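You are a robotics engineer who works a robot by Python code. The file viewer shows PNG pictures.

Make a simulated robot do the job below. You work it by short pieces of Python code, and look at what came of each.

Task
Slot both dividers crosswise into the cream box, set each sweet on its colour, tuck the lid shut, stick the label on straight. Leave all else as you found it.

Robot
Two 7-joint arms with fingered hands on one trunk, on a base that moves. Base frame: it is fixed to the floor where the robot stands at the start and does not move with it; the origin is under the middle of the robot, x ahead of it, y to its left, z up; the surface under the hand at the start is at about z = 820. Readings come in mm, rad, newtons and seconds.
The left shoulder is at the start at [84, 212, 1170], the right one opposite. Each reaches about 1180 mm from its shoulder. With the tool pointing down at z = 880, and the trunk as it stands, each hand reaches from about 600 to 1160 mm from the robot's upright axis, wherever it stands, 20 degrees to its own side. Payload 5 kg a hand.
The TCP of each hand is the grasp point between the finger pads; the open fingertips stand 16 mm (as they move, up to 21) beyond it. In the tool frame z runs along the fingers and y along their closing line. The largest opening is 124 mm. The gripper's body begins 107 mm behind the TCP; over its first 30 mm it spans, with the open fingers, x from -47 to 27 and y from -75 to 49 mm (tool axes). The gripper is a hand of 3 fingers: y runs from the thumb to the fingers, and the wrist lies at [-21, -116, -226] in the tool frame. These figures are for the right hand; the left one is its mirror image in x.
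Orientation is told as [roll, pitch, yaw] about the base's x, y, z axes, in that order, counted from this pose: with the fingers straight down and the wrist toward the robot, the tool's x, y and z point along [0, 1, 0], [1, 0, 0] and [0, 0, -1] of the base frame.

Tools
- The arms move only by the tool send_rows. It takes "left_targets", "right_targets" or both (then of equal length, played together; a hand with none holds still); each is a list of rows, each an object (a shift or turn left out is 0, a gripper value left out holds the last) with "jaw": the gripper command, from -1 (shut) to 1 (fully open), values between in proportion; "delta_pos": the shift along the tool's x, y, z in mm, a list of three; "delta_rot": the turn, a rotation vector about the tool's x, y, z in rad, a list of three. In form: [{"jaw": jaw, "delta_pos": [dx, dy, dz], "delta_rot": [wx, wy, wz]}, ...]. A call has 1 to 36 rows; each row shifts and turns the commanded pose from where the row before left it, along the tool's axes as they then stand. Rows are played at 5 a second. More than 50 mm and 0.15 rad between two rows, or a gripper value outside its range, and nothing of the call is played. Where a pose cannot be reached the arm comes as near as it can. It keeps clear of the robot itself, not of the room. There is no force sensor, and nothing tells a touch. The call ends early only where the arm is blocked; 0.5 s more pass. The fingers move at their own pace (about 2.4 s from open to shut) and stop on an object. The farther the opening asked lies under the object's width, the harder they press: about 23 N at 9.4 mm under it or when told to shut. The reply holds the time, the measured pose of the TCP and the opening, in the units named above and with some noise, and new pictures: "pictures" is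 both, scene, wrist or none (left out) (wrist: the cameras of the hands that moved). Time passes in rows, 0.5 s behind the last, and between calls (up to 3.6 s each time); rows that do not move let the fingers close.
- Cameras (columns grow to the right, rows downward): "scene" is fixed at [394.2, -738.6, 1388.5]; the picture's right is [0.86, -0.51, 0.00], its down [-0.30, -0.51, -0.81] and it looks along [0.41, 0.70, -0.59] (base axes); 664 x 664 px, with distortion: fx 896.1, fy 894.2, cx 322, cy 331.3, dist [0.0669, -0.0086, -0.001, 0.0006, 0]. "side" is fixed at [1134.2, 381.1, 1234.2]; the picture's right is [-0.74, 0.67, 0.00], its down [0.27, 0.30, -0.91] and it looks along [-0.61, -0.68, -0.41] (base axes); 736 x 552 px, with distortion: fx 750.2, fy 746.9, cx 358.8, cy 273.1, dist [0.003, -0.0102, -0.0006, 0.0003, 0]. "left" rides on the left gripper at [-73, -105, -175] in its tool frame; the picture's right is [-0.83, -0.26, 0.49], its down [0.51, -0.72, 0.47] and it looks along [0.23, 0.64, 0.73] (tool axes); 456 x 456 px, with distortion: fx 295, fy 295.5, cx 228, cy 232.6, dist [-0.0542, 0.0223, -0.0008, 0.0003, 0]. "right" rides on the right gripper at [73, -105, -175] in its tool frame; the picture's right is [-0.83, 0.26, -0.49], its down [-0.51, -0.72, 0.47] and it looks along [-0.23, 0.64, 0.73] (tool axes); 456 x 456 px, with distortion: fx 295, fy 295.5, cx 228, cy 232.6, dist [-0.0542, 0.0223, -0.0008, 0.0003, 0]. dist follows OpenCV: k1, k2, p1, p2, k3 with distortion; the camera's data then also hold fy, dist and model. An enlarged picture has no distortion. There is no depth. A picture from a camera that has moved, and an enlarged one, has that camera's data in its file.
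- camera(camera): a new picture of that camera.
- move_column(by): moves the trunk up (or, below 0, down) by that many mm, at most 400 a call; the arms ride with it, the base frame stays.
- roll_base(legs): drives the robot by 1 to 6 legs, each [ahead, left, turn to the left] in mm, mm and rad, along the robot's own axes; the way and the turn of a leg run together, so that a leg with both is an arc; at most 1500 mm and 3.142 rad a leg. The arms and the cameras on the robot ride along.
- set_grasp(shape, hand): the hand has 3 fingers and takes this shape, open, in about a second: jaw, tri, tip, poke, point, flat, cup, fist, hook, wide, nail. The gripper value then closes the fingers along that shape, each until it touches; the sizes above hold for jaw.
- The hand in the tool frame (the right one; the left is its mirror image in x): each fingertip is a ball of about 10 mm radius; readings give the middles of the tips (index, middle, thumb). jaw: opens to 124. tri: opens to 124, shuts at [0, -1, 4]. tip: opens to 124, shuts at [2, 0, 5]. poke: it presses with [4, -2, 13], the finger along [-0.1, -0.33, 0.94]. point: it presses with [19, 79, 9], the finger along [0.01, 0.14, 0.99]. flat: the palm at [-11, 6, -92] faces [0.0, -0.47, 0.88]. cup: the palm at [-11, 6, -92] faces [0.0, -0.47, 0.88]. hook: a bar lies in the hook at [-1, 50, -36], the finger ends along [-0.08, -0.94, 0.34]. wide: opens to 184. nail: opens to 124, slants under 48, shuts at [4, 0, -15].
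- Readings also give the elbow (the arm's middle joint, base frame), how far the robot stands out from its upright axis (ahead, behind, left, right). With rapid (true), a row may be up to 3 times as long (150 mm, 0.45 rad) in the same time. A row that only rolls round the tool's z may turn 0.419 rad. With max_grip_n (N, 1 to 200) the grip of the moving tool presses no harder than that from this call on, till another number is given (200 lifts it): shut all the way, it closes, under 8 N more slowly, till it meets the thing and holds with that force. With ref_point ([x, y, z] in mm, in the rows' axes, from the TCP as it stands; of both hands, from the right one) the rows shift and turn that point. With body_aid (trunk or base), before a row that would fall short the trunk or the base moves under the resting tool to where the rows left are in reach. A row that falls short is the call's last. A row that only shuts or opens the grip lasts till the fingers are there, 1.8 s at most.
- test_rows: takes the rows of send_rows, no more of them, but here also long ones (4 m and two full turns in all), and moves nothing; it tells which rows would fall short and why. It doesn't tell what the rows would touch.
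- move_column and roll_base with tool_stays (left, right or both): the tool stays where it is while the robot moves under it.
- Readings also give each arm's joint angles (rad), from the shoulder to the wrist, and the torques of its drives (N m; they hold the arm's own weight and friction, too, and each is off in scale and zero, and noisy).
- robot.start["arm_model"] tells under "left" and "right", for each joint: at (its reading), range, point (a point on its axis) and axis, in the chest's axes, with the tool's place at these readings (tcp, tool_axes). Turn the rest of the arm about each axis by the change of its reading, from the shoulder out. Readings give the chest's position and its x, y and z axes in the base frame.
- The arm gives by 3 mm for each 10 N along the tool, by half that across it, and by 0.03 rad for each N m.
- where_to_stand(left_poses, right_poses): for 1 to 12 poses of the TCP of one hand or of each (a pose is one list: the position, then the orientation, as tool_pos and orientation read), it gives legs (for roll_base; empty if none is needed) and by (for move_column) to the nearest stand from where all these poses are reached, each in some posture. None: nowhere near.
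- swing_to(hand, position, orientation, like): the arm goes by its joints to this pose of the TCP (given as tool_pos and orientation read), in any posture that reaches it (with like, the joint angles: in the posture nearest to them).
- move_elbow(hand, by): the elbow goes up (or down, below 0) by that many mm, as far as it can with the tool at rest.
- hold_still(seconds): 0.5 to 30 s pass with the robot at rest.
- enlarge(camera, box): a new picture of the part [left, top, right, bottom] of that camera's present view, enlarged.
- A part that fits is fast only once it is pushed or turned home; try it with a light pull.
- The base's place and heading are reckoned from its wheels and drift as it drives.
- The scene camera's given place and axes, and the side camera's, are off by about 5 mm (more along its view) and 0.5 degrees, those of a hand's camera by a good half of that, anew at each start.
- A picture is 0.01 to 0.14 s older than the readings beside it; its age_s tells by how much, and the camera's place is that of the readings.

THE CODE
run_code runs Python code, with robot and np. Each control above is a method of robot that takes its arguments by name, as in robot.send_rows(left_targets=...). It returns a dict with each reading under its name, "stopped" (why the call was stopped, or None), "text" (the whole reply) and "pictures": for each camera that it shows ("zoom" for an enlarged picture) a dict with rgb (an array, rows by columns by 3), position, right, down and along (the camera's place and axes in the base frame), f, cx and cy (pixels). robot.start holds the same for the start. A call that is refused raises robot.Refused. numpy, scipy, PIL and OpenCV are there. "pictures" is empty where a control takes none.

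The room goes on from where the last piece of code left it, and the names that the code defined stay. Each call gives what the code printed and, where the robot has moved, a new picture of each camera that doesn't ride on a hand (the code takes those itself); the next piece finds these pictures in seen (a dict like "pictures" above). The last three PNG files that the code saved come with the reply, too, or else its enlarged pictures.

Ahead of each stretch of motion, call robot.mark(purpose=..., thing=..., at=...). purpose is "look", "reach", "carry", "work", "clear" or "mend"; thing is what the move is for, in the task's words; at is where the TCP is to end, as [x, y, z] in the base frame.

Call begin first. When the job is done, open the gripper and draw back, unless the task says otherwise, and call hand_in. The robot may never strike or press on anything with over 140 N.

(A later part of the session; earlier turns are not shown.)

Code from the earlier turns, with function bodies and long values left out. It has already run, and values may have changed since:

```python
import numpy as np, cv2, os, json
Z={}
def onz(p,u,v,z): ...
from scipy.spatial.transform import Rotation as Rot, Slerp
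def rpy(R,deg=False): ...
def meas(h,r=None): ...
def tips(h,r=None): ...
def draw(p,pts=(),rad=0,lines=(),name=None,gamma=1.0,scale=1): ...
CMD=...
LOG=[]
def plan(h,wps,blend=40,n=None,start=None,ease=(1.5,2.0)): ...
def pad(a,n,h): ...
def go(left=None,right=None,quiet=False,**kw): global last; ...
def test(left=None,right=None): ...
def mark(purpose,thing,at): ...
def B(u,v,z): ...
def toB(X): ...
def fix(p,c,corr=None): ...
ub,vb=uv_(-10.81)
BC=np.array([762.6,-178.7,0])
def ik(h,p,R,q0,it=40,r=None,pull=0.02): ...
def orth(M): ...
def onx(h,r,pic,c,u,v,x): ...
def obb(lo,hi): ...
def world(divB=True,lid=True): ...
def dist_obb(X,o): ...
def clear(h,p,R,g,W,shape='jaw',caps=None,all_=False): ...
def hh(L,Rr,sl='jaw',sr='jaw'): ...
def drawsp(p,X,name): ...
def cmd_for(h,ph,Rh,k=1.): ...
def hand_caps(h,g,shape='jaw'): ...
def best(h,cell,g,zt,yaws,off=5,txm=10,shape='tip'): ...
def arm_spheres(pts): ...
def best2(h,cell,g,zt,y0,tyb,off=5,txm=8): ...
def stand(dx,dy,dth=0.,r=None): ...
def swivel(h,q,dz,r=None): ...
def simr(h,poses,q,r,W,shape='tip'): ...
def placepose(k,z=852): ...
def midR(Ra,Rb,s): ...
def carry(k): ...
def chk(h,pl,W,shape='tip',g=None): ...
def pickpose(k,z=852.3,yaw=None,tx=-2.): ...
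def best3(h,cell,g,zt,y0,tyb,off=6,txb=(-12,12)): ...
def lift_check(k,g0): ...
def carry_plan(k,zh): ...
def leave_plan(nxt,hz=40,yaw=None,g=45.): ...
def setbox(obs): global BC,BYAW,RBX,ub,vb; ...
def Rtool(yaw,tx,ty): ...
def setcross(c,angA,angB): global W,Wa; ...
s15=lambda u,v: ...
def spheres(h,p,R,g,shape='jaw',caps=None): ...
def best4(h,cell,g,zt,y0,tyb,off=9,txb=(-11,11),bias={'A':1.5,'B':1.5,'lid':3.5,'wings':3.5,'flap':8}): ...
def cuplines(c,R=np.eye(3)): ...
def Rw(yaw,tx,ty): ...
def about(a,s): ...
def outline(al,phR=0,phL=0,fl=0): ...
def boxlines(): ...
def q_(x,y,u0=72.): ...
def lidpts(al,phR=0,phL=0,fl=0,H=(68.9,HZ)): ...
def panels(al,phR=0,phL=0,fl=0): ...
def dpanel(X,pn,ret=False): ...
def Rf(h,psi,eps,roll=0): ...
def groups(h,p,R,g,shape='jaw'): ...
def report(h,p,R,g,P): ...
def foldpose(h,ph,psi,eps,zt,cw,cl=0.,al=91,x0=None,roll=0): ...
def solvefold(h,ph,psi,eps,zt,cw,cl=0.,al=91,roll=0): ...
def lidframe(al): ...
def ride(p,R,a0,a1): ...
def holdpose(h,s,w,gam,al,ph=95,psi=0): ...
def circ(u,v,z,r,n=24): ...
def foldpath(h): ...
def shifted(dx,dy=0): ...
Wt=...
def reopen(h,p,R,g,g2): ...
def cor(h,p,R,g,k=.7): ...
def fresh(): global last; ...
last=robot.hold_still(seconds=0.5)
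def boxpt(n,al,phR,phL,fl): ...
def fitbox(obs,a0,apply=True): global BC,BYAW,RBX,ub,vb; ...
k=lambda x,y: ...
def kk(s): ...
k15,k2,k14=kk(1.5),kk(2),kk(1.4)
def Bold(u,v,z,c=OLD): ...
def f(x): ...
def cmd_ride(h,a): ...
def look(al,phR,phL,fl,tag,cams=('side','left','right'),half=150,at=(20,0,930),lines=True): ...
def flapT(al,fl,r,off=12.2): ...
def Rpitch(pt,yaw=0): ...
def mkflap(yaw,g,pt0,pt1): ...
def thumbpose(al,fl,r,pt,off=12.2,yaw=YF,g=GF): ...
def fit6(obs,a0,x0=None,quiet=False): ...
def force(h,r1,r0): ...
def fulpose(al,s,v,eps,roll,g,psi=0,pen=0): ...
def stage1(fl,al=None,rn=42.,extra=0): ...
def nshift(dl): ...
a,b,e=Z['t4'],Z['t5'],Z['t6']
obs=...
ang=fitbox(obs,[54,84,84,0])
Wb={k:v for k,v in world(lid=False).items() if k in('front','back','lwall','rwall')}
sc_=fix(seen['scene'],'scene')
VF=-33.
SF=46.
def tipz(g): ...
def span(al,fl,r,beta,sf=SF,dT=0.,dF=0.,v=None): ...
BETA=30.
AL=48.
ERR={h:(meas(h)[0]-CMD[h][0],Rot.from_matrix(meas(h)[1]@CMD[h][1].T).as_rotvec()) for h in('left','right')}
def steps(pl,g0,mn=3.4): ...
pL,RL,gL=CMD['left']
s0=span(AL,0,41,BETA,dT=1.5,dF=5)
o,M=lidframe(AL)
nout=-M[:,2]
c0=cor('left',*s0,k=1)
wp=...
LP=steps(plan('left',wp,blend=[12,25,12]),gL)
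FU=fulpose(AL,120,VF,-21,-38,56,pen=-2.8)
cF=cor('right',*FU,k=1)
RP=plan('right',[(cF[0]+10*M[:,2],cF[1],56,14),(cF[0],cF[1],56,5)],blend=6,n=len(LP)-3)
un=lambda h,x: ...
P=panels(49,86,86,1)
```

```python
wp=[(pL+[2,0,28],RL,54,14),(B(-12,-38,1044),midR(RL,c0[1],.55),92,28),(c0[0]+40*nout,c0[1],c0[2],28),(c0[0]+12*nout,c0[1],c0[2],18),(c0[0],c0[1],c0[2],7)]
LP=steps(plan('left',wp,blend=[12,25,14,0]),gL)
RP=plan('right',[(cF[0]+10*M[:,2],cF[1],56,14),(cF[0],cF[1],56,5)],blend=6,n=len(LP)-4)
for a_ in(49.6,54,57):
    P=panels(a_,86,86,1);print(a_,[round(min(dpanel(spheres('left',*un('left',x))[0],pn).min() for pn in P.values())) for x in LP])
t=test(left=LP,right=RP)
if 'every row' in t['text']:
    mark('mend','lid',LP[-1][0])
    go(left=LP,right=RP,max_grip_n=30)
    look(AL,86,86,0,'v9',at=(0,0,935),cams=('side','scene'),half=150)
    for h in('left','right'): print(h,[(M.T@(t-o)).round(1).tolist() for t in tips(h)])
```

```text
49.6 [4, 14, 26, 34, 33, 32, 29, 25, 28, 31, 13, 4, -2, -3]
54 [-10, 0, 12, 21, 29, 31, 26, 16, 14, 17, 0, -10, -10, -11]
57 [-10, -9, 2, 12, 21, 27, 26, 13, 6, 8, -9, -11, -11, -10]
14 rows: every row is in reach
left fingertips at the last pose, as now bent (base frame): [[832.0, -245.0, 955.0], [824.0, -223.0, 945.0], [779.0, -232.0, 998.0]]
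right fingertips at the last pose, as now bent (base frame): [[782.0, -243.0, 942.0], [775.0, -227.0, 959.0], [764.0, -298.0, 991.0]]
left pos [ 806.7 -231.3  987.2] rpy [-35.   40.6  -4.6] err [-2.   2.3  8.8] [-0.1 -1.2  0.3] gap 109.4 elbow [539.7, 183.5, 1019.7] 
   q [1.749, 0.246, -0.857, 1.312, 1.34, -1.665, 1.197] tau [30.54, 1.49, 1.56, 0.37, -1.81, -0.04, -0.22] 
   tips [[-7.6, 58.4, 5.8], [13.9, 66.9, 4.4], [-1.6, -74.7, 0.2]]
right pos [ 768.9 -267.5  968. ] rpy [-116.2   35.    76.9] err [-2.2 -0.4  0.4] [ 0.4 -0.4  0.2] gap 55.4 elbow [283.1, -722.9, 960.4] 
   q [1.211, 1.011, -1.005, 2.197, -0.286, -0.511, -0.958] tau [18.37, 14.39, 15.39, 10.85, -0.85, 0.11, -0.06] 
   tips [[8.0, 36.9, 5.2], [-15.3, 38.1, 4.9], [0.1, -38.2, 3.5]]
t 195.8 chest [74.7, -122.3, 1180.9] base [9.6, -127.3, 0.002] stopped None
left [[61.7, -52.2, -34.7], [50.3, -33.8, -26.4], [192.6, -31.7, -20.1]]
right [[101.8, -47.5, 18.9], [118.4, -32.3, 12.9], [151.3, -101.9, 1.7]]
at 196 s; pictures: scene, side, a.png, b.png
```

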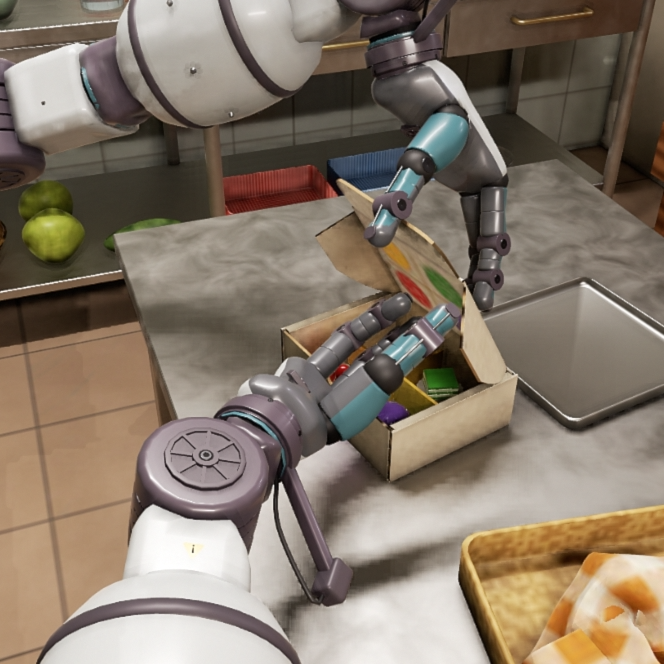

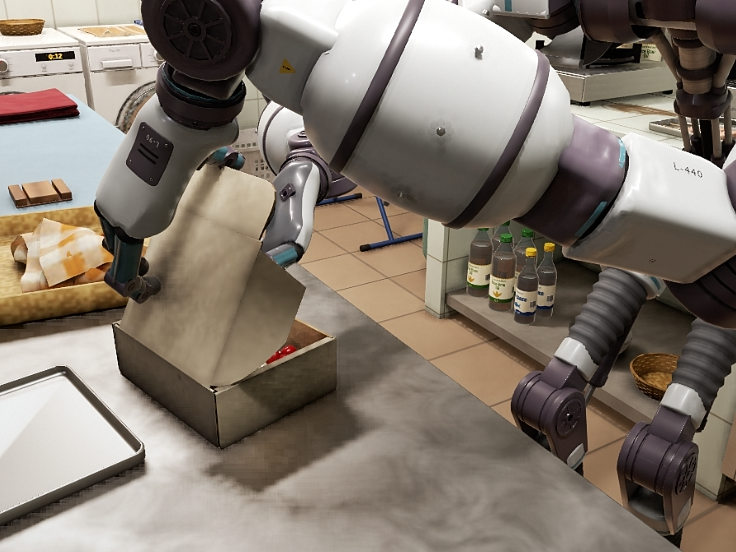

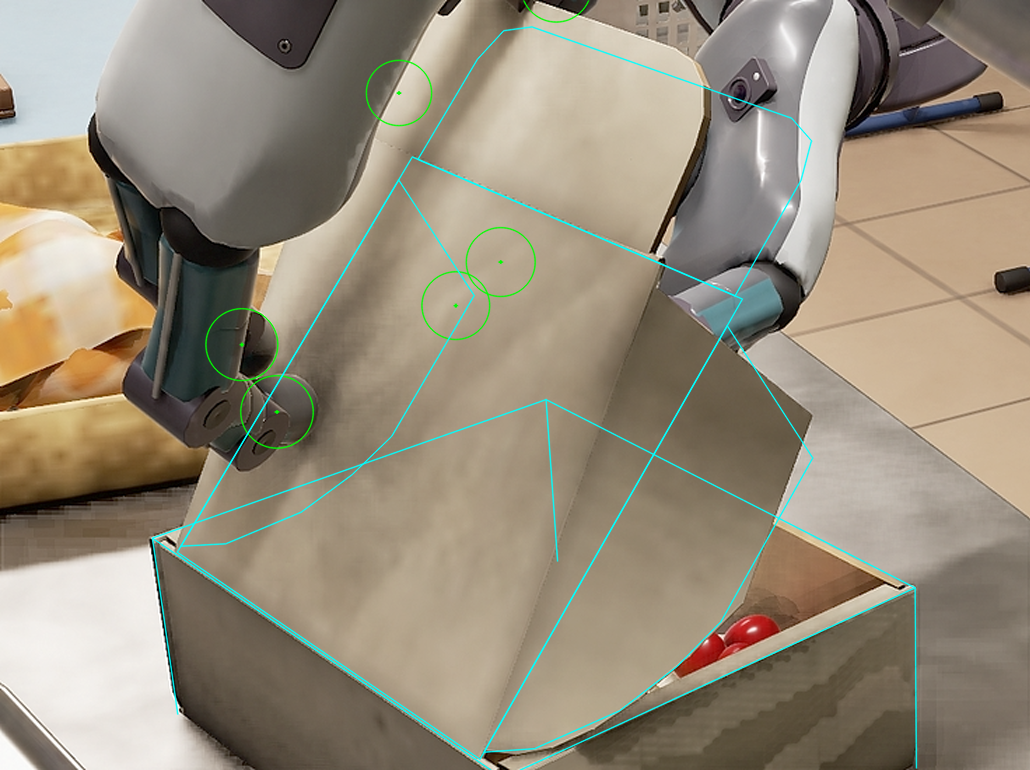

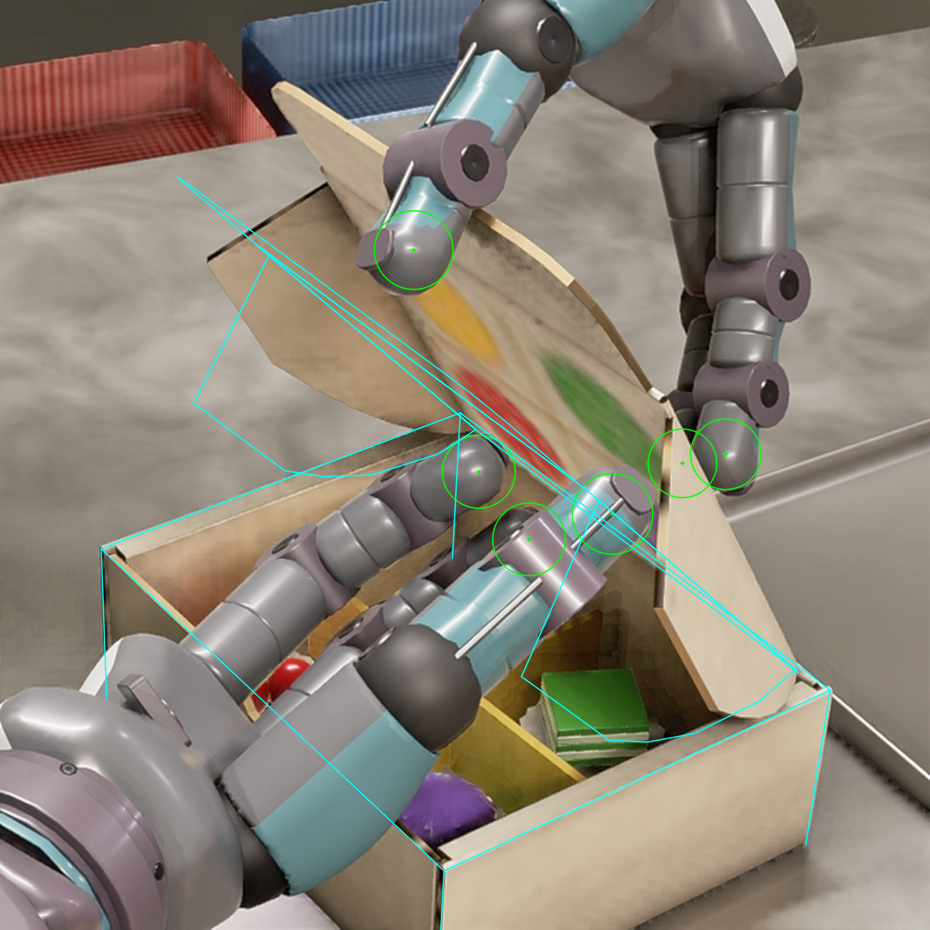

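```python
a,b=Z['v9side'],Z['v9scene']
obs=[('BR',a,k14(149,540)),('BRb',a,k14(178,711)),('FL',a,k14(916,588)),('CL',a,k14(661,259)),('WL1',a,k14(812,415)),('WL2',a,k14(743,600)),('TL0',a,k14(705,128)),
 ('BR',b,k14(831,691)),('BRb',b,k14(805,843)),('WR1',b,k14(659,607)),('WR2',b,k14(718,714)),('WL1',b,k14(208,259)),('WL2',b,k14(272,363)),('CR',b,k14(661,396)),('FL',b,k14(102,548)),('FR',b,k14(443,868)),('TL1',b,k14(283,85)),('TR0',b,k14(570,283))]
fit6(obs,[62,55,55,0]);ang=fitbox(obs,[62,55,55,0])
o,M=lidframe(ang[0])
for h in('left','right'): print(h,[(M.T@(t-o)).round(1).tolist() for t in tips(h)])
print(force('left',LOG[-1],LOG[-2]));print(report('left',*meas('left'),120,panels(*ang)))
```

```text
centre [ 794.  -194.6    0.3] roll,pitch,yaw [-0.2  0.   2.5] al,phR,phL,fl [61.4 52.2 52.1  4.8] 
 corners z {'FLb': np.float64(0.0), 'FRb': np.float64(0.6), 'BLb': np.float64(-0.0), 'BRb': np.float64(0.6)} 
 res [('BR', [1.1, -1.3]), ('BRb', [-0.1, -0.1]), ('FL', [-0.2, -0.1]), ('CL', [0.1, 0.1]), ('WL1', [-0.4, 0.5]), ('WL2', [-0.2, 0.5]), ('TL0', [1.3, 0.0]), ('BR', [-0.5, -0.7]), ('BRb', [0.1, 0.1]), ('WR1', [0.6, 0.3]), ('WR2', [-0.6, -1.2]), ('WL1', [0.1, 0.9]), ('WL2', [0.2, -0.6]), ('CR', [0.8, 0.2]), ('FL', [-0.6, -0.1]), ('FR', [-0.2, 0.2]), ('TL1', [-0.1, -0.9]), ('TR0', [9.4, 8.3])]
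box [ 794.2 -194.1] yaw 2.50 al,phR,phL,fl [61.4 52.3 52.4  5.1] res mm [('BR', [1.1, -0.6]), ('BRb', [-0.0, 0.7]), ('FL', [-0.1, 0.1]), ('CL', [-0.1, 0.0]), ('WL1', [-0.5, 0.4]), ('WL2', [-0.1, 0.5]), ('TL0', [1.1, 0.1]), ('BR', [-0.6, -0.6]), ('BRb', [-0.2, 0.1]), ('WR1', [0.7, 0.6]), ('WR2', [-0.6, -0.9]), ('WL1', [0.2, 0.9]), ('WL2', [0.2, -0.6]), ('CR', [1.0, 0.6]), ('FL', [-0.6, -0.3]), ('FR', [-0.2, 0.4]), ('TL1', [0.0, -0.6]), ('TR0', [9.6, 8.8])]
left [[68.1, -52.6, -19.4], [55.1, -34.3, -14.0], [192.0, -32.2, 25.2]]
right [[94.6, -48.0, 42.0], [112.2, -32.8, 40.1], [146.8, -102.4, 36.8]]
(array([-10.1,   4.5, -10.8,  -3.9,  -1.2,  -1.5,  -0.2]), array([ 0. ,  6.3, -4.4]), array([ -1.2,   3. , -16.5]))
ttip/flap -7.1 @[-21, 50]; mtip/lid 2.3 @[53, -33]
at 196 s; pictures: none, as the robot has not moved
```

```python
def Rsweep(eps): return Rf('right',0,eps,-90)
def sweep(al,fl,rel,sf,v=-20.,dF=3.0):
    # rel: hand pitch below the lid's normal; fingers (nails) on the lid at s=sf, thumb closed until it meets the flap
    R=Rsweep(rel-(90-al));o,M=lidframe(al);P=panels(al,55,55,fl);g=110.
    while g>-1:
        zf,zt=tipz(g);p=o+M@np.array([sf,v,11.7+dF])-R@np.array([-4,9.3+g/2,zf])
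        X,nm,th,fi=groups('right',p,R,g);d=dpanel(X[th],P['flap']).min()
        if d<=.05: break
        g-=max(.3,d*.7)
    return p,R,g
ALS=78
for fl,rel,sf in[(0,22,112),(10,19,112),(20,15,112),(32,10,112),(45,3,112),(58,-4,112),(70,-10,112),(82,-16,112),(94,-21,112),(105,-25,112)]:
    x=sweep(ALS,fl,rel,sf);P=panels(ALS,55,55,fl);X,nm,th,fi=groups('right',*x);d,cp,n=dpanel(X[th],P['flap'],True);i=d.argmin();o_,a_,b_,_=P['flap']
    nrm=o_+cp[i,0]*a_+cp[i,1]*b_-X[th][i,:3];nrm/=np.linalg.norm(nrm);lever=np.cross(cp[i,1]*b_,nrm)@(-vb)
    q,ep,er,pts=ik('right',x[0],x[1],last['right_joint angles'],it=150)
    print(fl,rel,toB(x[0]).round(),round(x[2],1),'lever',round(lever),report('right',*x,P),np.round(q,2).tolist(),round(ep,1),pts[3].round())
for beta in(40,55):
    for al,fl,r in[(66,0,42),(66,50,37),(66,102,30)]:
        x=span(al,fl,r,beta);q,ep,er,pts=ik('left',x[0],x[1],last['left_joint angles'],it=120)
        print(beta,al,fl,toB(x[0]).round(),round(x[2]),np.round(q,2).tolist(),round(ep,1),pts[3].round(),'|',report('left',*x,panels(al,55,55,fl)))
```

```text
0 22 [  33.  -24. 1027.] 62.1 lever 40 ttip/flap -0.2 @[-24, 50]; itip/lid 3.2 @[112, -33] [2.06, 0.72, -1.48, 2.03, 0.83, -1.42, -1.84] 0.0 [ 477. -620. 1150.]
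10 19 [  31.  -24. 1025.] 58.0 lever 40 ttip/flap -0.1 @[-24, 50]; itip/lid 3.2 @[112, -33] [2.05, 0.73, -1.49, 2.05, 0.76, -1.4, -1.81] 0.0 [ 474. -624. 1146.]
20 15 [  28.  -24. 1022.] 52.8 lever 36 ttip/flap -0.1 @[-25, 50]; itip/lid 3.1 @[112, -33] [2.03, 0.74, -1.51, 2.08, 0.66, -1.39, -1.77] 0.0 [ 471. -628. 1138.]
32 10 [  25.  -24. 1019.] 46.8 lever 46 ttip/flap -0.1 @[-25, 50]; itip/lid 3.0 @[112, -32] [2.01, 0.75, -1.54, 2.11, 0.53, -1.37, -1.72] 0.0 [ 467. -631. 1129.]
45 3 [  22.  -24. 1015.] 40.4 lever 49 ttip/flap -0.0 @[-25, 50]; itip/lid 3.0 @[112, -32] [1.95, 0.75, -1.55, 2.14, 0.34, -1.37, -1.66] 0.0 [ 461. -634. 1106.]
58 -4 [  20.  -24. 1010.] 32.8 lever 50 ttip/flap -0.1 @[-25, 50]; itip/lid 2.9 @[112, -32] [1.87, 0.76, -1.54, 2.15, 0.13, -1.36, -1.63] 0.0 [ 454. -635. 1078.]
70 -10 [  19.  -24. 1005.] 25.9 lever 30 ttip/flap -0.1 @[-24, 30]; itip/lid 2.8 @[112, -33] [1.79, 0.76, -1.53, 2.14, -0.04, -1.34, -1.61] 0.0 [ 447. -634. 1050.]
82 -16 [  18.  -24. 1002.] 21.5 lever 29 ttip/flap -0.0 @[-24, 29]; itip/lid 2.8 @[112, -32] [1.7, 0.75, -1.49, 2.12, -0.21, -1.32, -1.59] 0.1 [ 437. -632. 1020.]
94 -21 [ 18. -24. 999.] 16.3 lever 28 ttip/flap -0.1 @[-24, 28]; itip/lid 2.7 @[112, -33] [1.63, 0.74, -1.47, 2.09, -0.36, -1.3, -1.57] 0.0 [ 428. -629.  997.]
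105 -25 [ 19. -24. 996.] 11.5 lever 27 ttip/flap -0.2 @[-24, 27]; itip/lid 2.7 @[112, -33]; itip/flap 5.8 @[-32, 20] [1.57, 0.73, -1.43, 2.06, -0.47, -1.27, -1.55] 0.0 [ 420. -625.  976.]
40 66 0 [ 42. -37. 990.] 110 [1.77, 0.17, -0.79, 1.01, 1.52, -1.74, 1.28] 0.0 [ 546.  146. 1028.] | ttip/flap -0.3 @[-33, 42]; mtip/lid 0.6 @[47, -33]
40 66 50 [ 27. -37. 981.] 105 [1.69, 0.26, -0.8, 1.28, 1.39, -1.6, 1.27] 0.0 [528. 187. 998.] | ttip/flap -0.1 @[-33, 37]; mtip/lid 0.4 @[47, -33]
40 66 102 [ 26. -36. 968.] 83 [1.65, 0.3, -0.81, 1.41, 1.29, -1.48, 1.22] 0.0 [514. 209. 979.] | ttip/flap 0.0 @[-33, 30]; mtip/lid 0.3 @[47, -33]
55 66 0 [ 42. -35. 991.] 110 [1.63, 0.25, -0.7, 1.24, 1.48, -1.58, 1.52] 0.0 [518. 186. 974.] | ttip/flap -0.2 @[-33, 42]; mtip/lid 0.6 @[47, -33]
55 66 50 [ 28. -34. 982.] 105 [1.57, 0.32, -0.72, 1.45, 1.35, -1.44, 1.46] 0.0 [497. 217. 948.] | ttip/flap -0.1 @[-33, 37]; mtip/lid 0.4 @[47, -33]
55 66 102 [ 27. -34. 968.] 83 [1.5, 0.34, -0.7, 1.54, 1.23, -1.33, 1.37] 0.0 [479. 229. 926.] | tmcp/lid 5.7 @[134, 17]; ttip/flap 0.0 @[-33, 30]; mtip/lid 0.3 @[47, -33]
at 196 s; pictures: none, as the robot has not moved
```

```python
BETA=42.;AL=67.;SF=48.
def spanTF(al,Ts,Tw,Fs,Fw,beta,v=VF):
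    o,M=lidframe(al);T=o+M@np.array([Ts,v,Tw]);F=o+M@np.array([Fs,v,Fw])
    L=np.linalg.norm(F-T);g=np.sqrt(L*L-16**2-1.5**2)-19.5;zf,zt=tipz(g)
    tt=np.array([0,-(10+g/2),zt]);tf=np.array([16,9.5+g/2,zf])
    e1=(F-T)/L;e3=np.cross(e1,vb);e3=-e3/np.linalg.norm(e3);e3=e3*np.cos(np.radians(beta))-vb*np.sin(np.radians(beta));Ew=np.array([e1,np.cross(e3,e1),e3]).T
    d1=(tf-tt)/np.linalg.norm(tf-tt);d3=np.array([0,0,1.]);d3-=d1*(d3@d1);d3/=np.linalg.norm(d3);Et=np.array([d1,np.cross(d3,d1),d3]).T
    R=Ew@Et.T;return T-R@tt,R,g
G0=CMD['left'][2];L0=np.sqrt((G0+19.5)**2+16**2+1.5**2)
def sp(al,Fs,Fw,Tw,beta): return spanTF(al,Fs+np.sqrt(L0**2-(Tw-Fw)**2),Tw,Fs,Fw,beta)[:2]+(G0,)
ERR['left']=(np.array([-2.,1.5,-.3]),np.zeros(3));ERR['right']=(np.array([-2.8,-.5,0]),ERR['right'][1])
K=[sp(63,74,-14,26,31),sp(66,78,-14,2,35),sp(68,76,-14,-34,40),sp(68,47,-14,-31,BETA),sp(AL,46,-15,-14.5,BETA)]
LP=plan('left',[cor('left',*k_,k=1)+(sp_,) for k_,sp_ in zip(K,(9,16,16,14,7))],blend=[6,8,8,5])
FU=fulpose(AL,119,VF,-21,-38,56,pen=-3.5);cF=cor('right',*FU,k=1);o,M=lidframe(AL)
RP=[tuple(CMD['right'])]*3+plan('right',[(cF[0]+10*M[:,2],cF[1],56,12),(cF[0],cF[1],56,5)],blend=6,n=len(LP)-3)
for a_ in(61.4,64,68,72):
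    P=panels(a_,52,52,2);print(a_,'T',[round(dpanel((lambda z:z[0][z[2]])(groups('left',*un('left',x))),P['flap']).min()) for x in LP],'F',[round(dpanel((lambda z:z[0][z[3]])(groups('left',*un('left',x))),P['lid']).min()) for x in LP],'R',[round(min(dpanel(spheres('right',*un('right',x))[0],pn).min() for pn in P.values())) for x in RP])
X,nm=spheres('right',*FU);print('flap max',next(f for f in range(0,150) if dpanel(X,panels(AL,52,52,f)['flap']).min()<1.5),report('right',*FU,panels(AL,52,52,0)))
print([round(hh(l,r_)[0]) for l,r_ in zip(LP,RP)],simr('left',LP,np.array(last['left_joint angles']),last,Wt)[1:4],clear('left',*K[-1],Wb,'jaw'))
t=test(left=LP+[span(AL,f,r_,BETA) for f,r_ in((30,38),(60,35),(102,30))],right=RP)
```

```text
61.4 T [-11, -9, -2, 4, 7, 15, 27, 40, 45, 42, 33, 23, 20] F [-4, -1, 2, 6, 7, 9, 10, 11, 11, 9, 8, 8, 8] R [23, 23, 23, 23, 22, 16, 9, 3, 0, -3, -5, -7, -8]
64 T [-10, -9, -1, 5, 8, 11, 20, 32, 37, 34, 25, 16, 12] F [-7, -4, -1, 2, 4, 6, 7, 7, 8, 7, 6, 6, 6] R [24, 24, 24, 24, 23, 21, 15, 9, 5, 3, 0, -2, -3]
68 T [-11, -8, 0, 6, 8, 10, 12, 21, 24, 21, 13, 3, 0] F [-10, -8, -6, -3, -2, 0, 1, 2, 3, 3, 3, 3, 3] R [25, 25, 25, 24, 24, 24, 23, 17, 14, 11, 8, 6, 6]
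72 T [-14, -10, -2, 5, 9, 9, 11, 13, 13, 8, 1, -9, -11] F [-9, -10, -10, -8, -7, -5, -4, -3, -2, -1, -1, 0, 0] R [26, 26, 26, 26, 25, 25, 25, 24, 21, 18, 15, 13, 13]
flap max 100 mtip/lid 3.5 @[119, -33]
[45, 44, 43, 42, 38, 35, 32, 28, 30, 37, 42, 42, 42] ((176, 'table', 0), np.float64(0.0), np.float64(0.18)) (32.8, 'back', 'mdip')
16 rows: every row is in reach
left fingertips at the last pose, as now bent (base frame): [[870.0, -242.0, 935.0], [870.0, -225.0, 918.0], [762.0, -225.0, 1011.0]]
right fingertips at the last pose, as now bent (base frame): [[812.0, -241.0, 966.0], [804.0, -226.0, 983.0], [794.0, -297.0, 1015.0]]
at 196 s; pictures: scene, side
```

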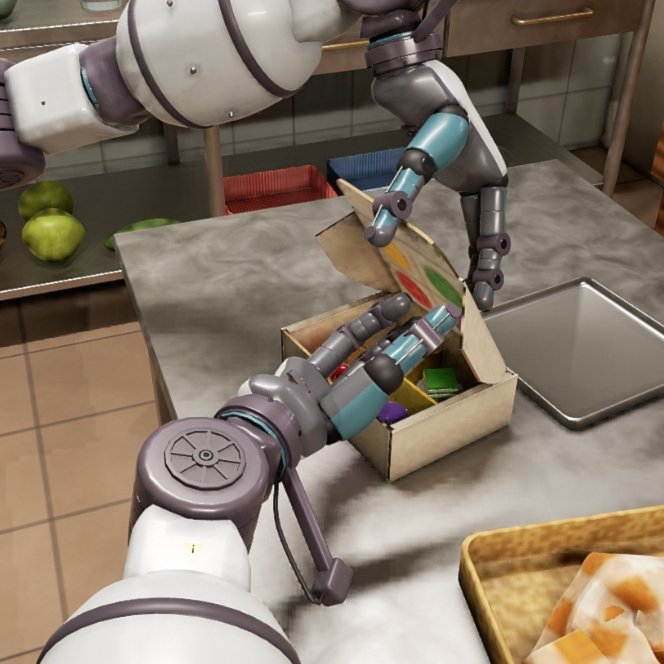

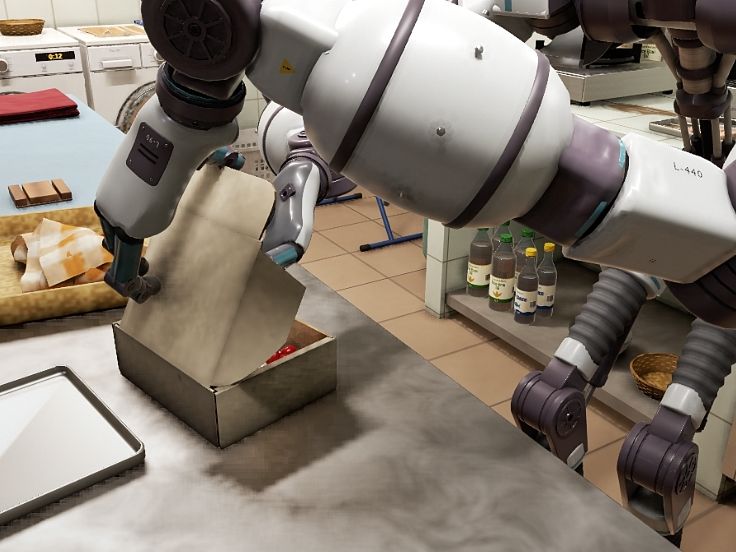

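```python
K=[sp(64.5,74,-14,30,31),sp(66.5,79,-14,2,35),sp(68,77,-14,-34,40),sp(68,47,-14,-31,BETA),sp(AL,46,-15,-14.5,BETA)]
LP=plan('left',[cor('left',*k_,k=1)+(sp_,) for k_,sp_ in zip(K,(9,16,16,14,7))],blend=[6,8,8,5])
FU=fulpose(AL,115.5,VF,-21,-38,56,pen=-3.5);cF=cor('right',*FU,k=1)
X,nm=spheres('right',*FU);print('flap max',next(f for f in range(0,150) if dpanel(X,panels(AL,52,52,f)['flap']).min()<1.5),report('right',*FU,panels(AL,52,52,0)))
RP=[tuple(CMD['right'])]*3+plan('right',[(cF[0]+10*M[:,2],cF[1],56,12),(cF[0],cF[1],56,5)],blend=6,n=len(LP)-3)
mark('mend','lid',LP[-1][0])
go(left=LP,right=RP,max_grip_n=30)
look(AL,52,52,0,'g1',at=(20,0,955),cams=('side','scene'),half=165)
for h in('left','right'): print(h,[(M.T@(t-o)).round(1).tolist() for t in tips(h)])
```

```text
flap max 110 mtip/lid 3.5 @[115, -33]
left pos [ 842.7 -228.1  991.9] rpy [-50.5  61.1  -7.2] err [-1.4  1.8  0.1] [ 0.   0.1 -0.2] gap 110.3 elbow [552.2, 172.1, 1052.6] 
   q [1.838, 0.234, -0.967, 1.016, 1.696, -1.632, 1.302] tau [48.07, -1.97, 11.16, 5.9, 1.01, 1.02, -0.36] 
   tips [[-8.1, 64.1, 5.7], [15.2, 64.3, 5.2], [-0.3, -64.7, 4.6]]
right pos [ 798.5 -266.2  988.1] rpy [-116.    35.1   76.6] err [-3.6 -0.8  0. ] [ 0.4 -0.2 -0.2] gap 55.4 elbow [306.0, -717.8, 973.6] 
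   q [1.314, 0.991, -1.038, 2.159, -0.19, -0.518, -1.0] tau [19.56, 12.37, 16.56, 9.43, -1.0, 0.18, -0.09] 
   tips [[8.0, 36.9, 5.2], [-15.3, 38.1, 4.9], [0.1, -38.2, 3.5]]
t 199.7 chest [77.5, -122.0, 1178.6] base [9.5, -127.3, 0.002] stopped None
left [[49.1, -51.1, -30.9], [46.0, -33.5, -15.9], [175.9, -34.1, -14.1]]
right [[96.9, -48.1, 15.7], [114.5, -32.8, 15.4], [149.5, -102.4, 15.9]]
at 200 s; pictures: scene, side, a.png, b.png
```

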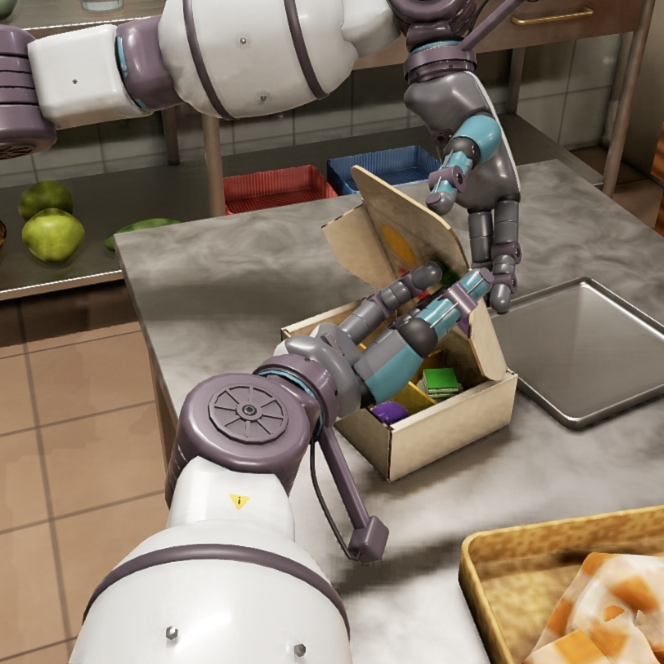

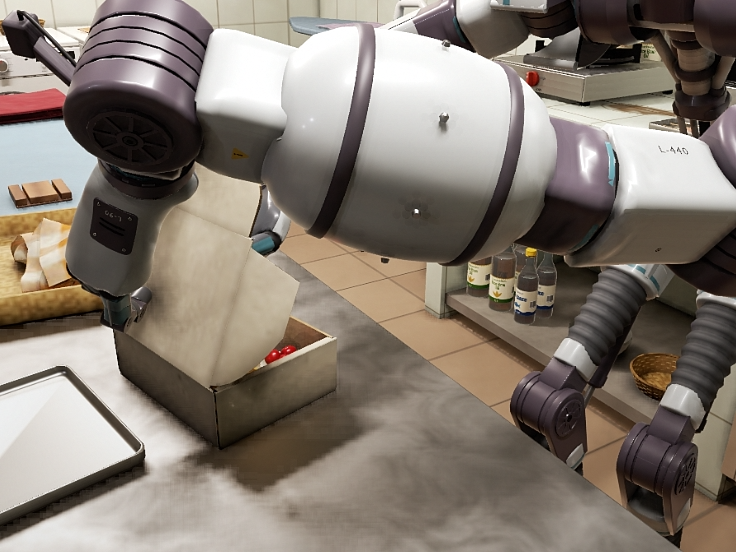

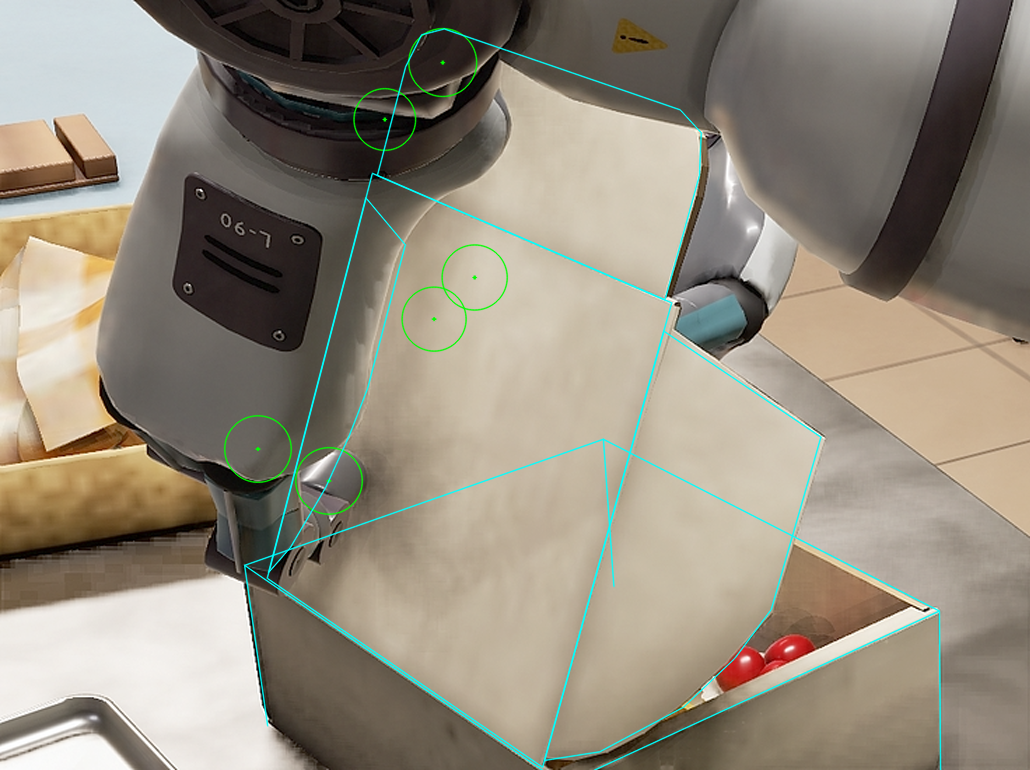

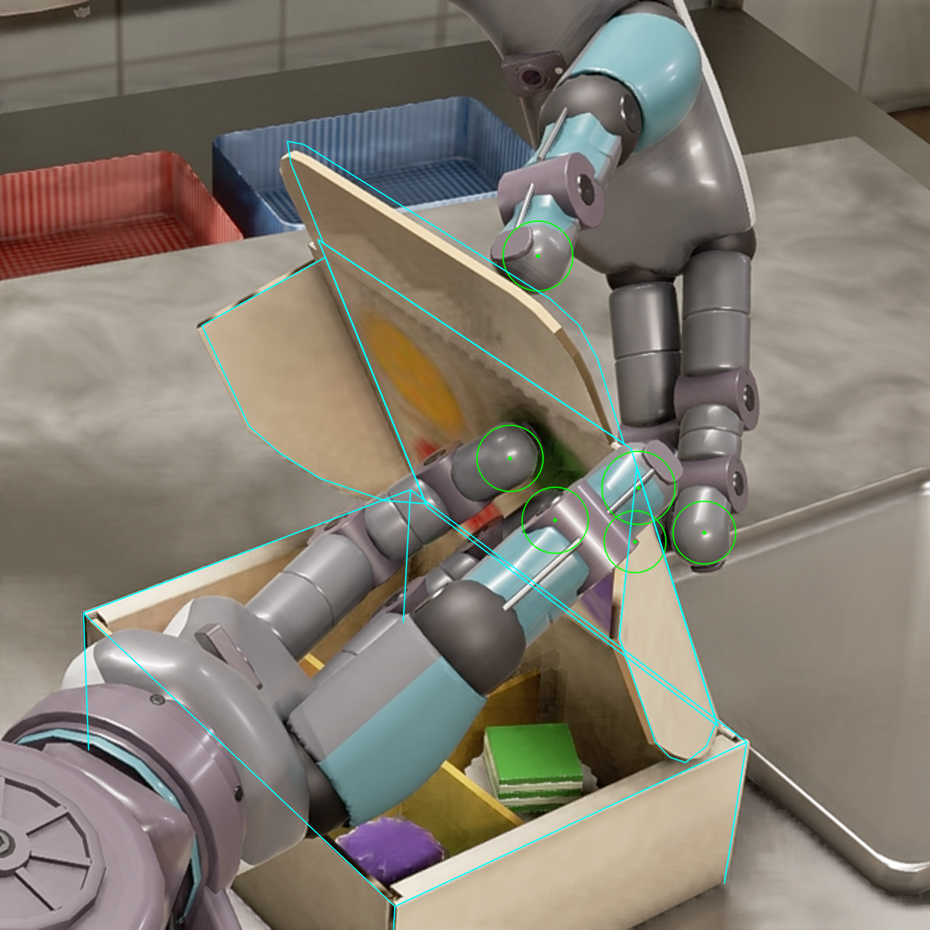

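```python
ERR['left']=(np.array([-1.6,1.7,0.]),np.zeros(3));cF0=(CMD['right'][0].copy(),CMD['right'][1].copy(),56.)
def bend(fl,bL,bR,bT=0.,g=None,r0=41.5):
    # thumb rolls toward the crease as the flap turns against the hand
    T=flapT(AL,fl,r0,12.4);oo,Mm=lidframe(AL);Tl=Mm.T@(B(T[0],VF,T[2])-oo);pitch=np.degrees(np.arctan2(Tl[2]+14,Tl[0]-46))
    r=r0-11*np.cos(np.radians(BETA*.5))*np.radians(fl-pitch);T=flapT(AL,fl,r,12.4-bT);Tl=Mm.T@(B(T[0],VF,T[2])-oo)
    Fs=46.
    if g is not None: Fs=Tl[0]-np.sqrt((g+19.5)**2+16**2+1.5**2-(Tl[2]+14.5)**2)
    x=spanTF(AL,Tl[0],Tl[2],Fs,-14.5,BETA);x=(x[0]+bL*Mm[:,2],x[1],x[2] if g is None else g)
    return cor('left',*x,k=1),(cF0[0]-bR*Mm[:,2],cF0[1],56.),r,Fs
LL_,RR_=[],[]
for fl in(3,9,16,23,30,36,40):
    k_=min(1,fl/42);l,r_,r,Fs=bend(fl,7*k_,1+5*k_,g=G0);LL_.append(l);RR_.append(r_);print(fl,round(r,1),round(Fs,1),toB(l[0]).round(1))
mark('work','lid',LL_[-1][0])
go(left=LL_,right=RR_,max_grip_n=30)
look(AL,52,52,40,'g2',at=(20,0,955),cams=('side','scene'),half=165)
for h in('left','right'): print(h,[(M.T@(t-o)).round(1).tolist() for t in tips(h)],'err in lid frame',(M.T@(meas(h)[0]-CMD[h][0]-ERR[h][0])).round(1))
print(force('right',LOG[-1],LOG[-2]),force('left',LOG[-1],LOG[-2]))
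```

```text
3 41.3 46.9 [ 44.8 -38.2 991.3]
9 40.5 47.2 [ 41.6 -38.2 990.5]
16 39.7 47.2 [ 38.2 -38.2 989.2]
23 38.8 46.9 [ 35.  -38.2 987.4]
30 38.0 46.1 [ 32.1 -38.2 985.3]
36 37.3 45.1 [ 29.9 -38.2 983.2]
40 36.8 44.3 [ 28.6 -38.2 981.6]
left pos [ 825.6 -229.2  985.9] rpy [-47.3  48.   -4.2] err [1.2 1.8 4.3] [ 0.  -0.5  0.2] gap 109.5 elbow [537.3, 219.2, 1032.5] 
   q [1.785, 0.328, -0.972, 1.274, 1.567, -1.485, 1.328] tau [37.17, -2.17, 6.58, 7.47, 1.33, -1.69, -0.71] 
   tips [[-8.1, 64.1, 5.7], [14.3, 63.4, 5.1], [-1.8, -64.8, 4.2]]
right pos [ 799.3 -265.6  987.1] rpy [-115.9   35.5   77.5] err [-8.1 -0.4 -3.2] [ 0.  -0.1  0.6] gap 55.4 elbow [309.4, -717.3, 973.4] 
   q [1.323, 0.995, -1.045, 2.152, -0.178, -0.501, -1.007] tau [23.16, 13.92, 21.34, 5.52, -1.55, -0.87, -0.16] 
   tips [[8.0, 36.9, 5.2], [-14.6, 37.0, 3.8], [0.1, -38.2, 3.5]]
t 201.6 chest [77.3, -121.8, 1178.6] base [9.6, -127.3, 0.002] stopped None
left [[53.5, -51.2, -27.0], [48.2, -34.3, -13.4], [173.8, -35.6, 17.2]] err in lid frame [ 2.9 -0.  -4.3]
right [[95.7, -47.5, 15.8], [113.4, -33.5, 16.7], [148.3, -101.7, 14.9]] err in lid frame [-0.9  0.3  6.1]
(array([ 3.6,  1.6,  4.8, -3.9, -0.6, -1.1, -0.1]), array([ 1.8, -4.7,  2.9]), array([ 9.3, -2.3,  3.4])) (array([-10.9,  -0.2,  -4.6,   1.6,   0.3,  -2.7,  -0.3]), array([-8.6,  5.6, -3.8]), array([-10.9,   2.6,  -9.8]))
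at 202 s; pictures: scene, side, a.png, b.png
```

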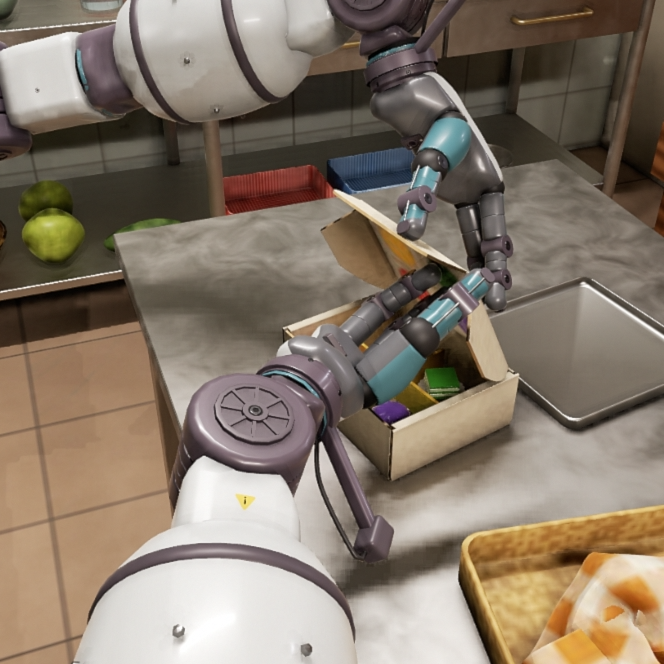

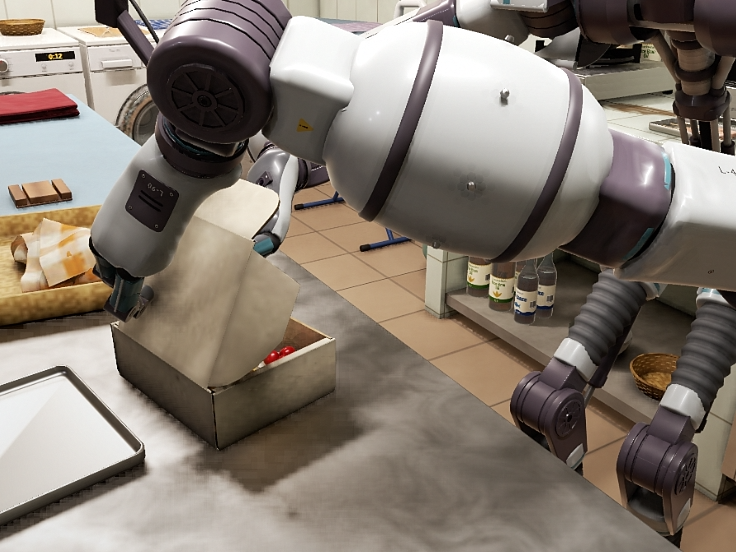

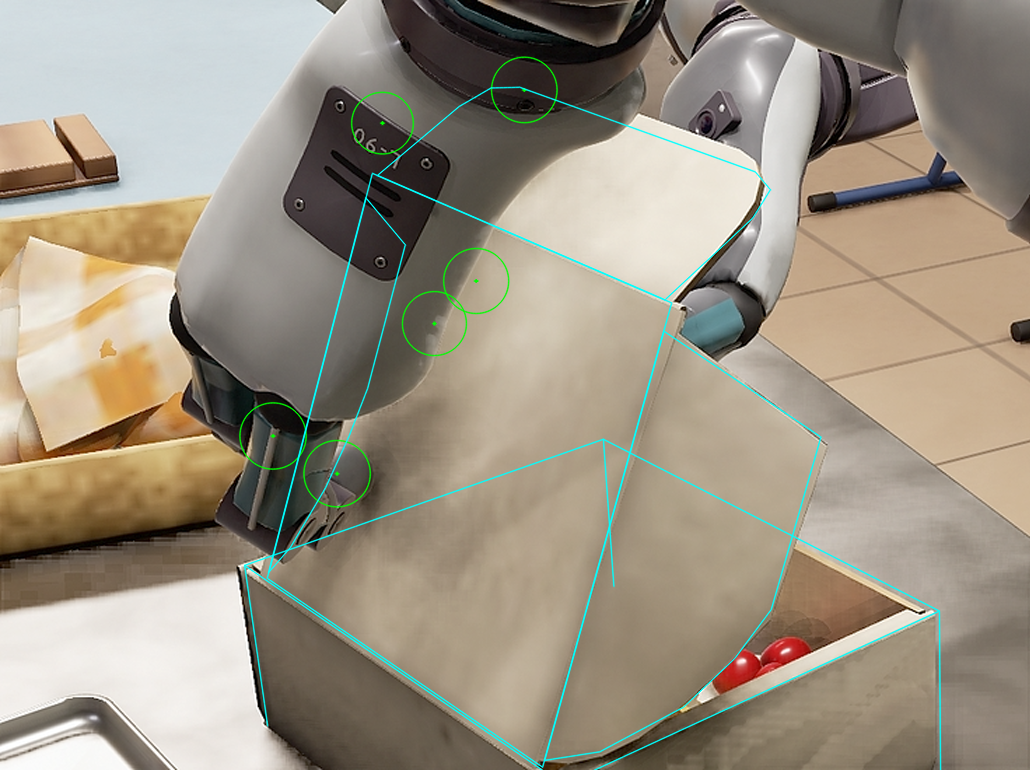

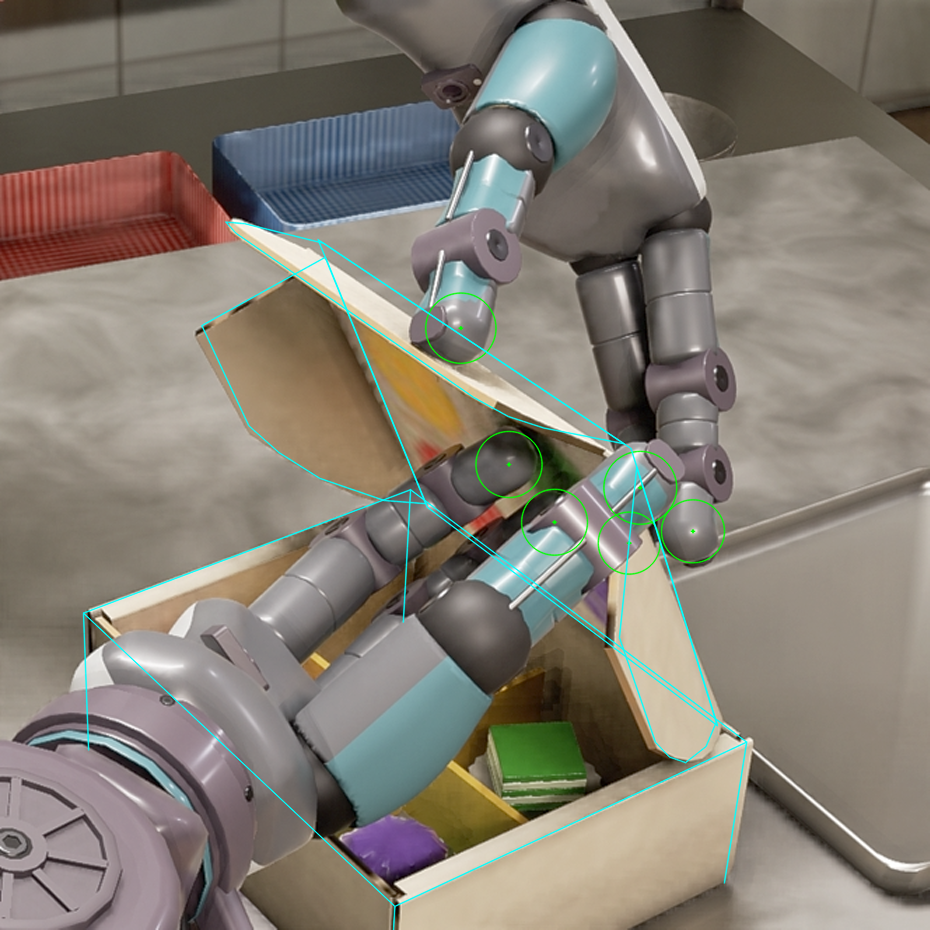

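```python
LL_,RR_=[],[];gs={46:G0,53:104.,60:104.,67:99.,74:95.,81:91.,88:87.,94:83.5,98:83.5}
for fl,g in gs.items():
    c_,s_=np.cos(np.radians(fl)),np.sin(np.radians(fl));ld=(0.62+0.75*c_)/1.2
    l,r_,r,Fs=bend(fl,1.5+5.2*ld,2+6.5*ld,g=g);l=(l[0]-M[:,0]*4.5*max(0,(s_-.64)/.36),l[1],l[2]);LL_.append(l);RR_.append(r_);print(fl,round(r,1),round(Fs,1),round(ld,2),toB(l[0]).round(1),hh(l,r_))
mark('work','lid',LL_[-1][0])
go(left=LL_,right=RR_,max_grip_n=30)
look(AL,52,52,98,'g3',at=(10,0,945),cams=('side','scene'),half=165)
for h in('left','right'): print(h,[(M.T@(t-o)).round(1).tolist() for t in tips(h)],'err in lid frame',(M.T@(meas(h)[0]-CMD[h][0]-ERR[h][0])).round(1))
```

```text
46 36.1 42.9 0.95 [ 28.3 -38.2 978.6] (33.9, 'ttip', 'mtip')
53 35.2 46.1 0.89 [ 27.2 -38.1 977.7] (31.5, 'ttip', 'mtip')
60 34.3 43.8 0.83 [ 27.4 -38.1 974.1] (28.4, 'ttip', 'mtip')
67 33.5 46.5 0.76 [ 26.8 -38.  973. ] (25.8, 'ttip', 'mtip')
74 32.6 47.8 0.69 [ 26.7 -38.  971.5] (23.0, 'ttip', 'mtip')
81 31.7 49.0 0.61 [ 26.8 -38.  970.1] (20.1, 'ttip', 'mtip')
88 30.8 50.0 0.54 [ 27.1 -38.  968.8] (17.2, 'ttip', 'mtip')
94 30.0 50.9 0.47 [ 27.5 -38.  968. ] (14.7, 'ttip', 'mtip')
98 29.5 48.8 0.43 [ 28.4 -38.  966.2] (12.8, 'ttip', 'mtip')
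left pos [ 823.9 -228.6  969.6] rpy [-46.3  34.   -4.3] err [-0.3  2.2  3.4] [-0.  -0.3  0.3] gap 85.8 elbow [520.5, 247.1, 1015.7] 
   q [1.74, 0.394, -0.991, 1.436, 1.424, -1.325, 1.285] tau [38.54, 0.2, 8.72, 5.17, 0.56, -0.03, -0.42] 
   tips [[-7.9, 49.1, 5.2], [14.2, 52.9, 4.5], [-3.0, -51.7, 4.0]]
right pos [ 801.5 -265.3  988.8] rpy [-116.    35.4   76.8] err [-5.  -0.1 -1.1] [ 0.  -0.2  0. ] gap 55.5 elbow [308.3, -713.6, 972.6] 
   q [1.319, 0.99, -1.042, 2.15, -0.183, -0.513, -1.005] tau [20.66, 12.46, 18.35, 9.69, -1.34, 0.17, -0.15] 
   tips [[8.0, 36.9, 5.2], [-16.0, 37.7, 5.2], [0.1, -38.2, 3.5]]
t 204.0 chest [76.4, -121.8, 1180.7] base [9.6, -127.3, 0.002] stopped None
left [[59.1, -49.9, -24.9], [46.7, -33.6, -15.7], [141.7, -35.6, 31.3]] err in lid frame [ 2.6  0.4 -2.5]
right [[96.3, -47.5, 12.8], [114.6, -32.0, 12.2], [149.1, -101.5, 12.6]] err in lid frame [-0.2  0.5  2.4]
at 204 s; pictures: scene, side, a.png, b.png
```

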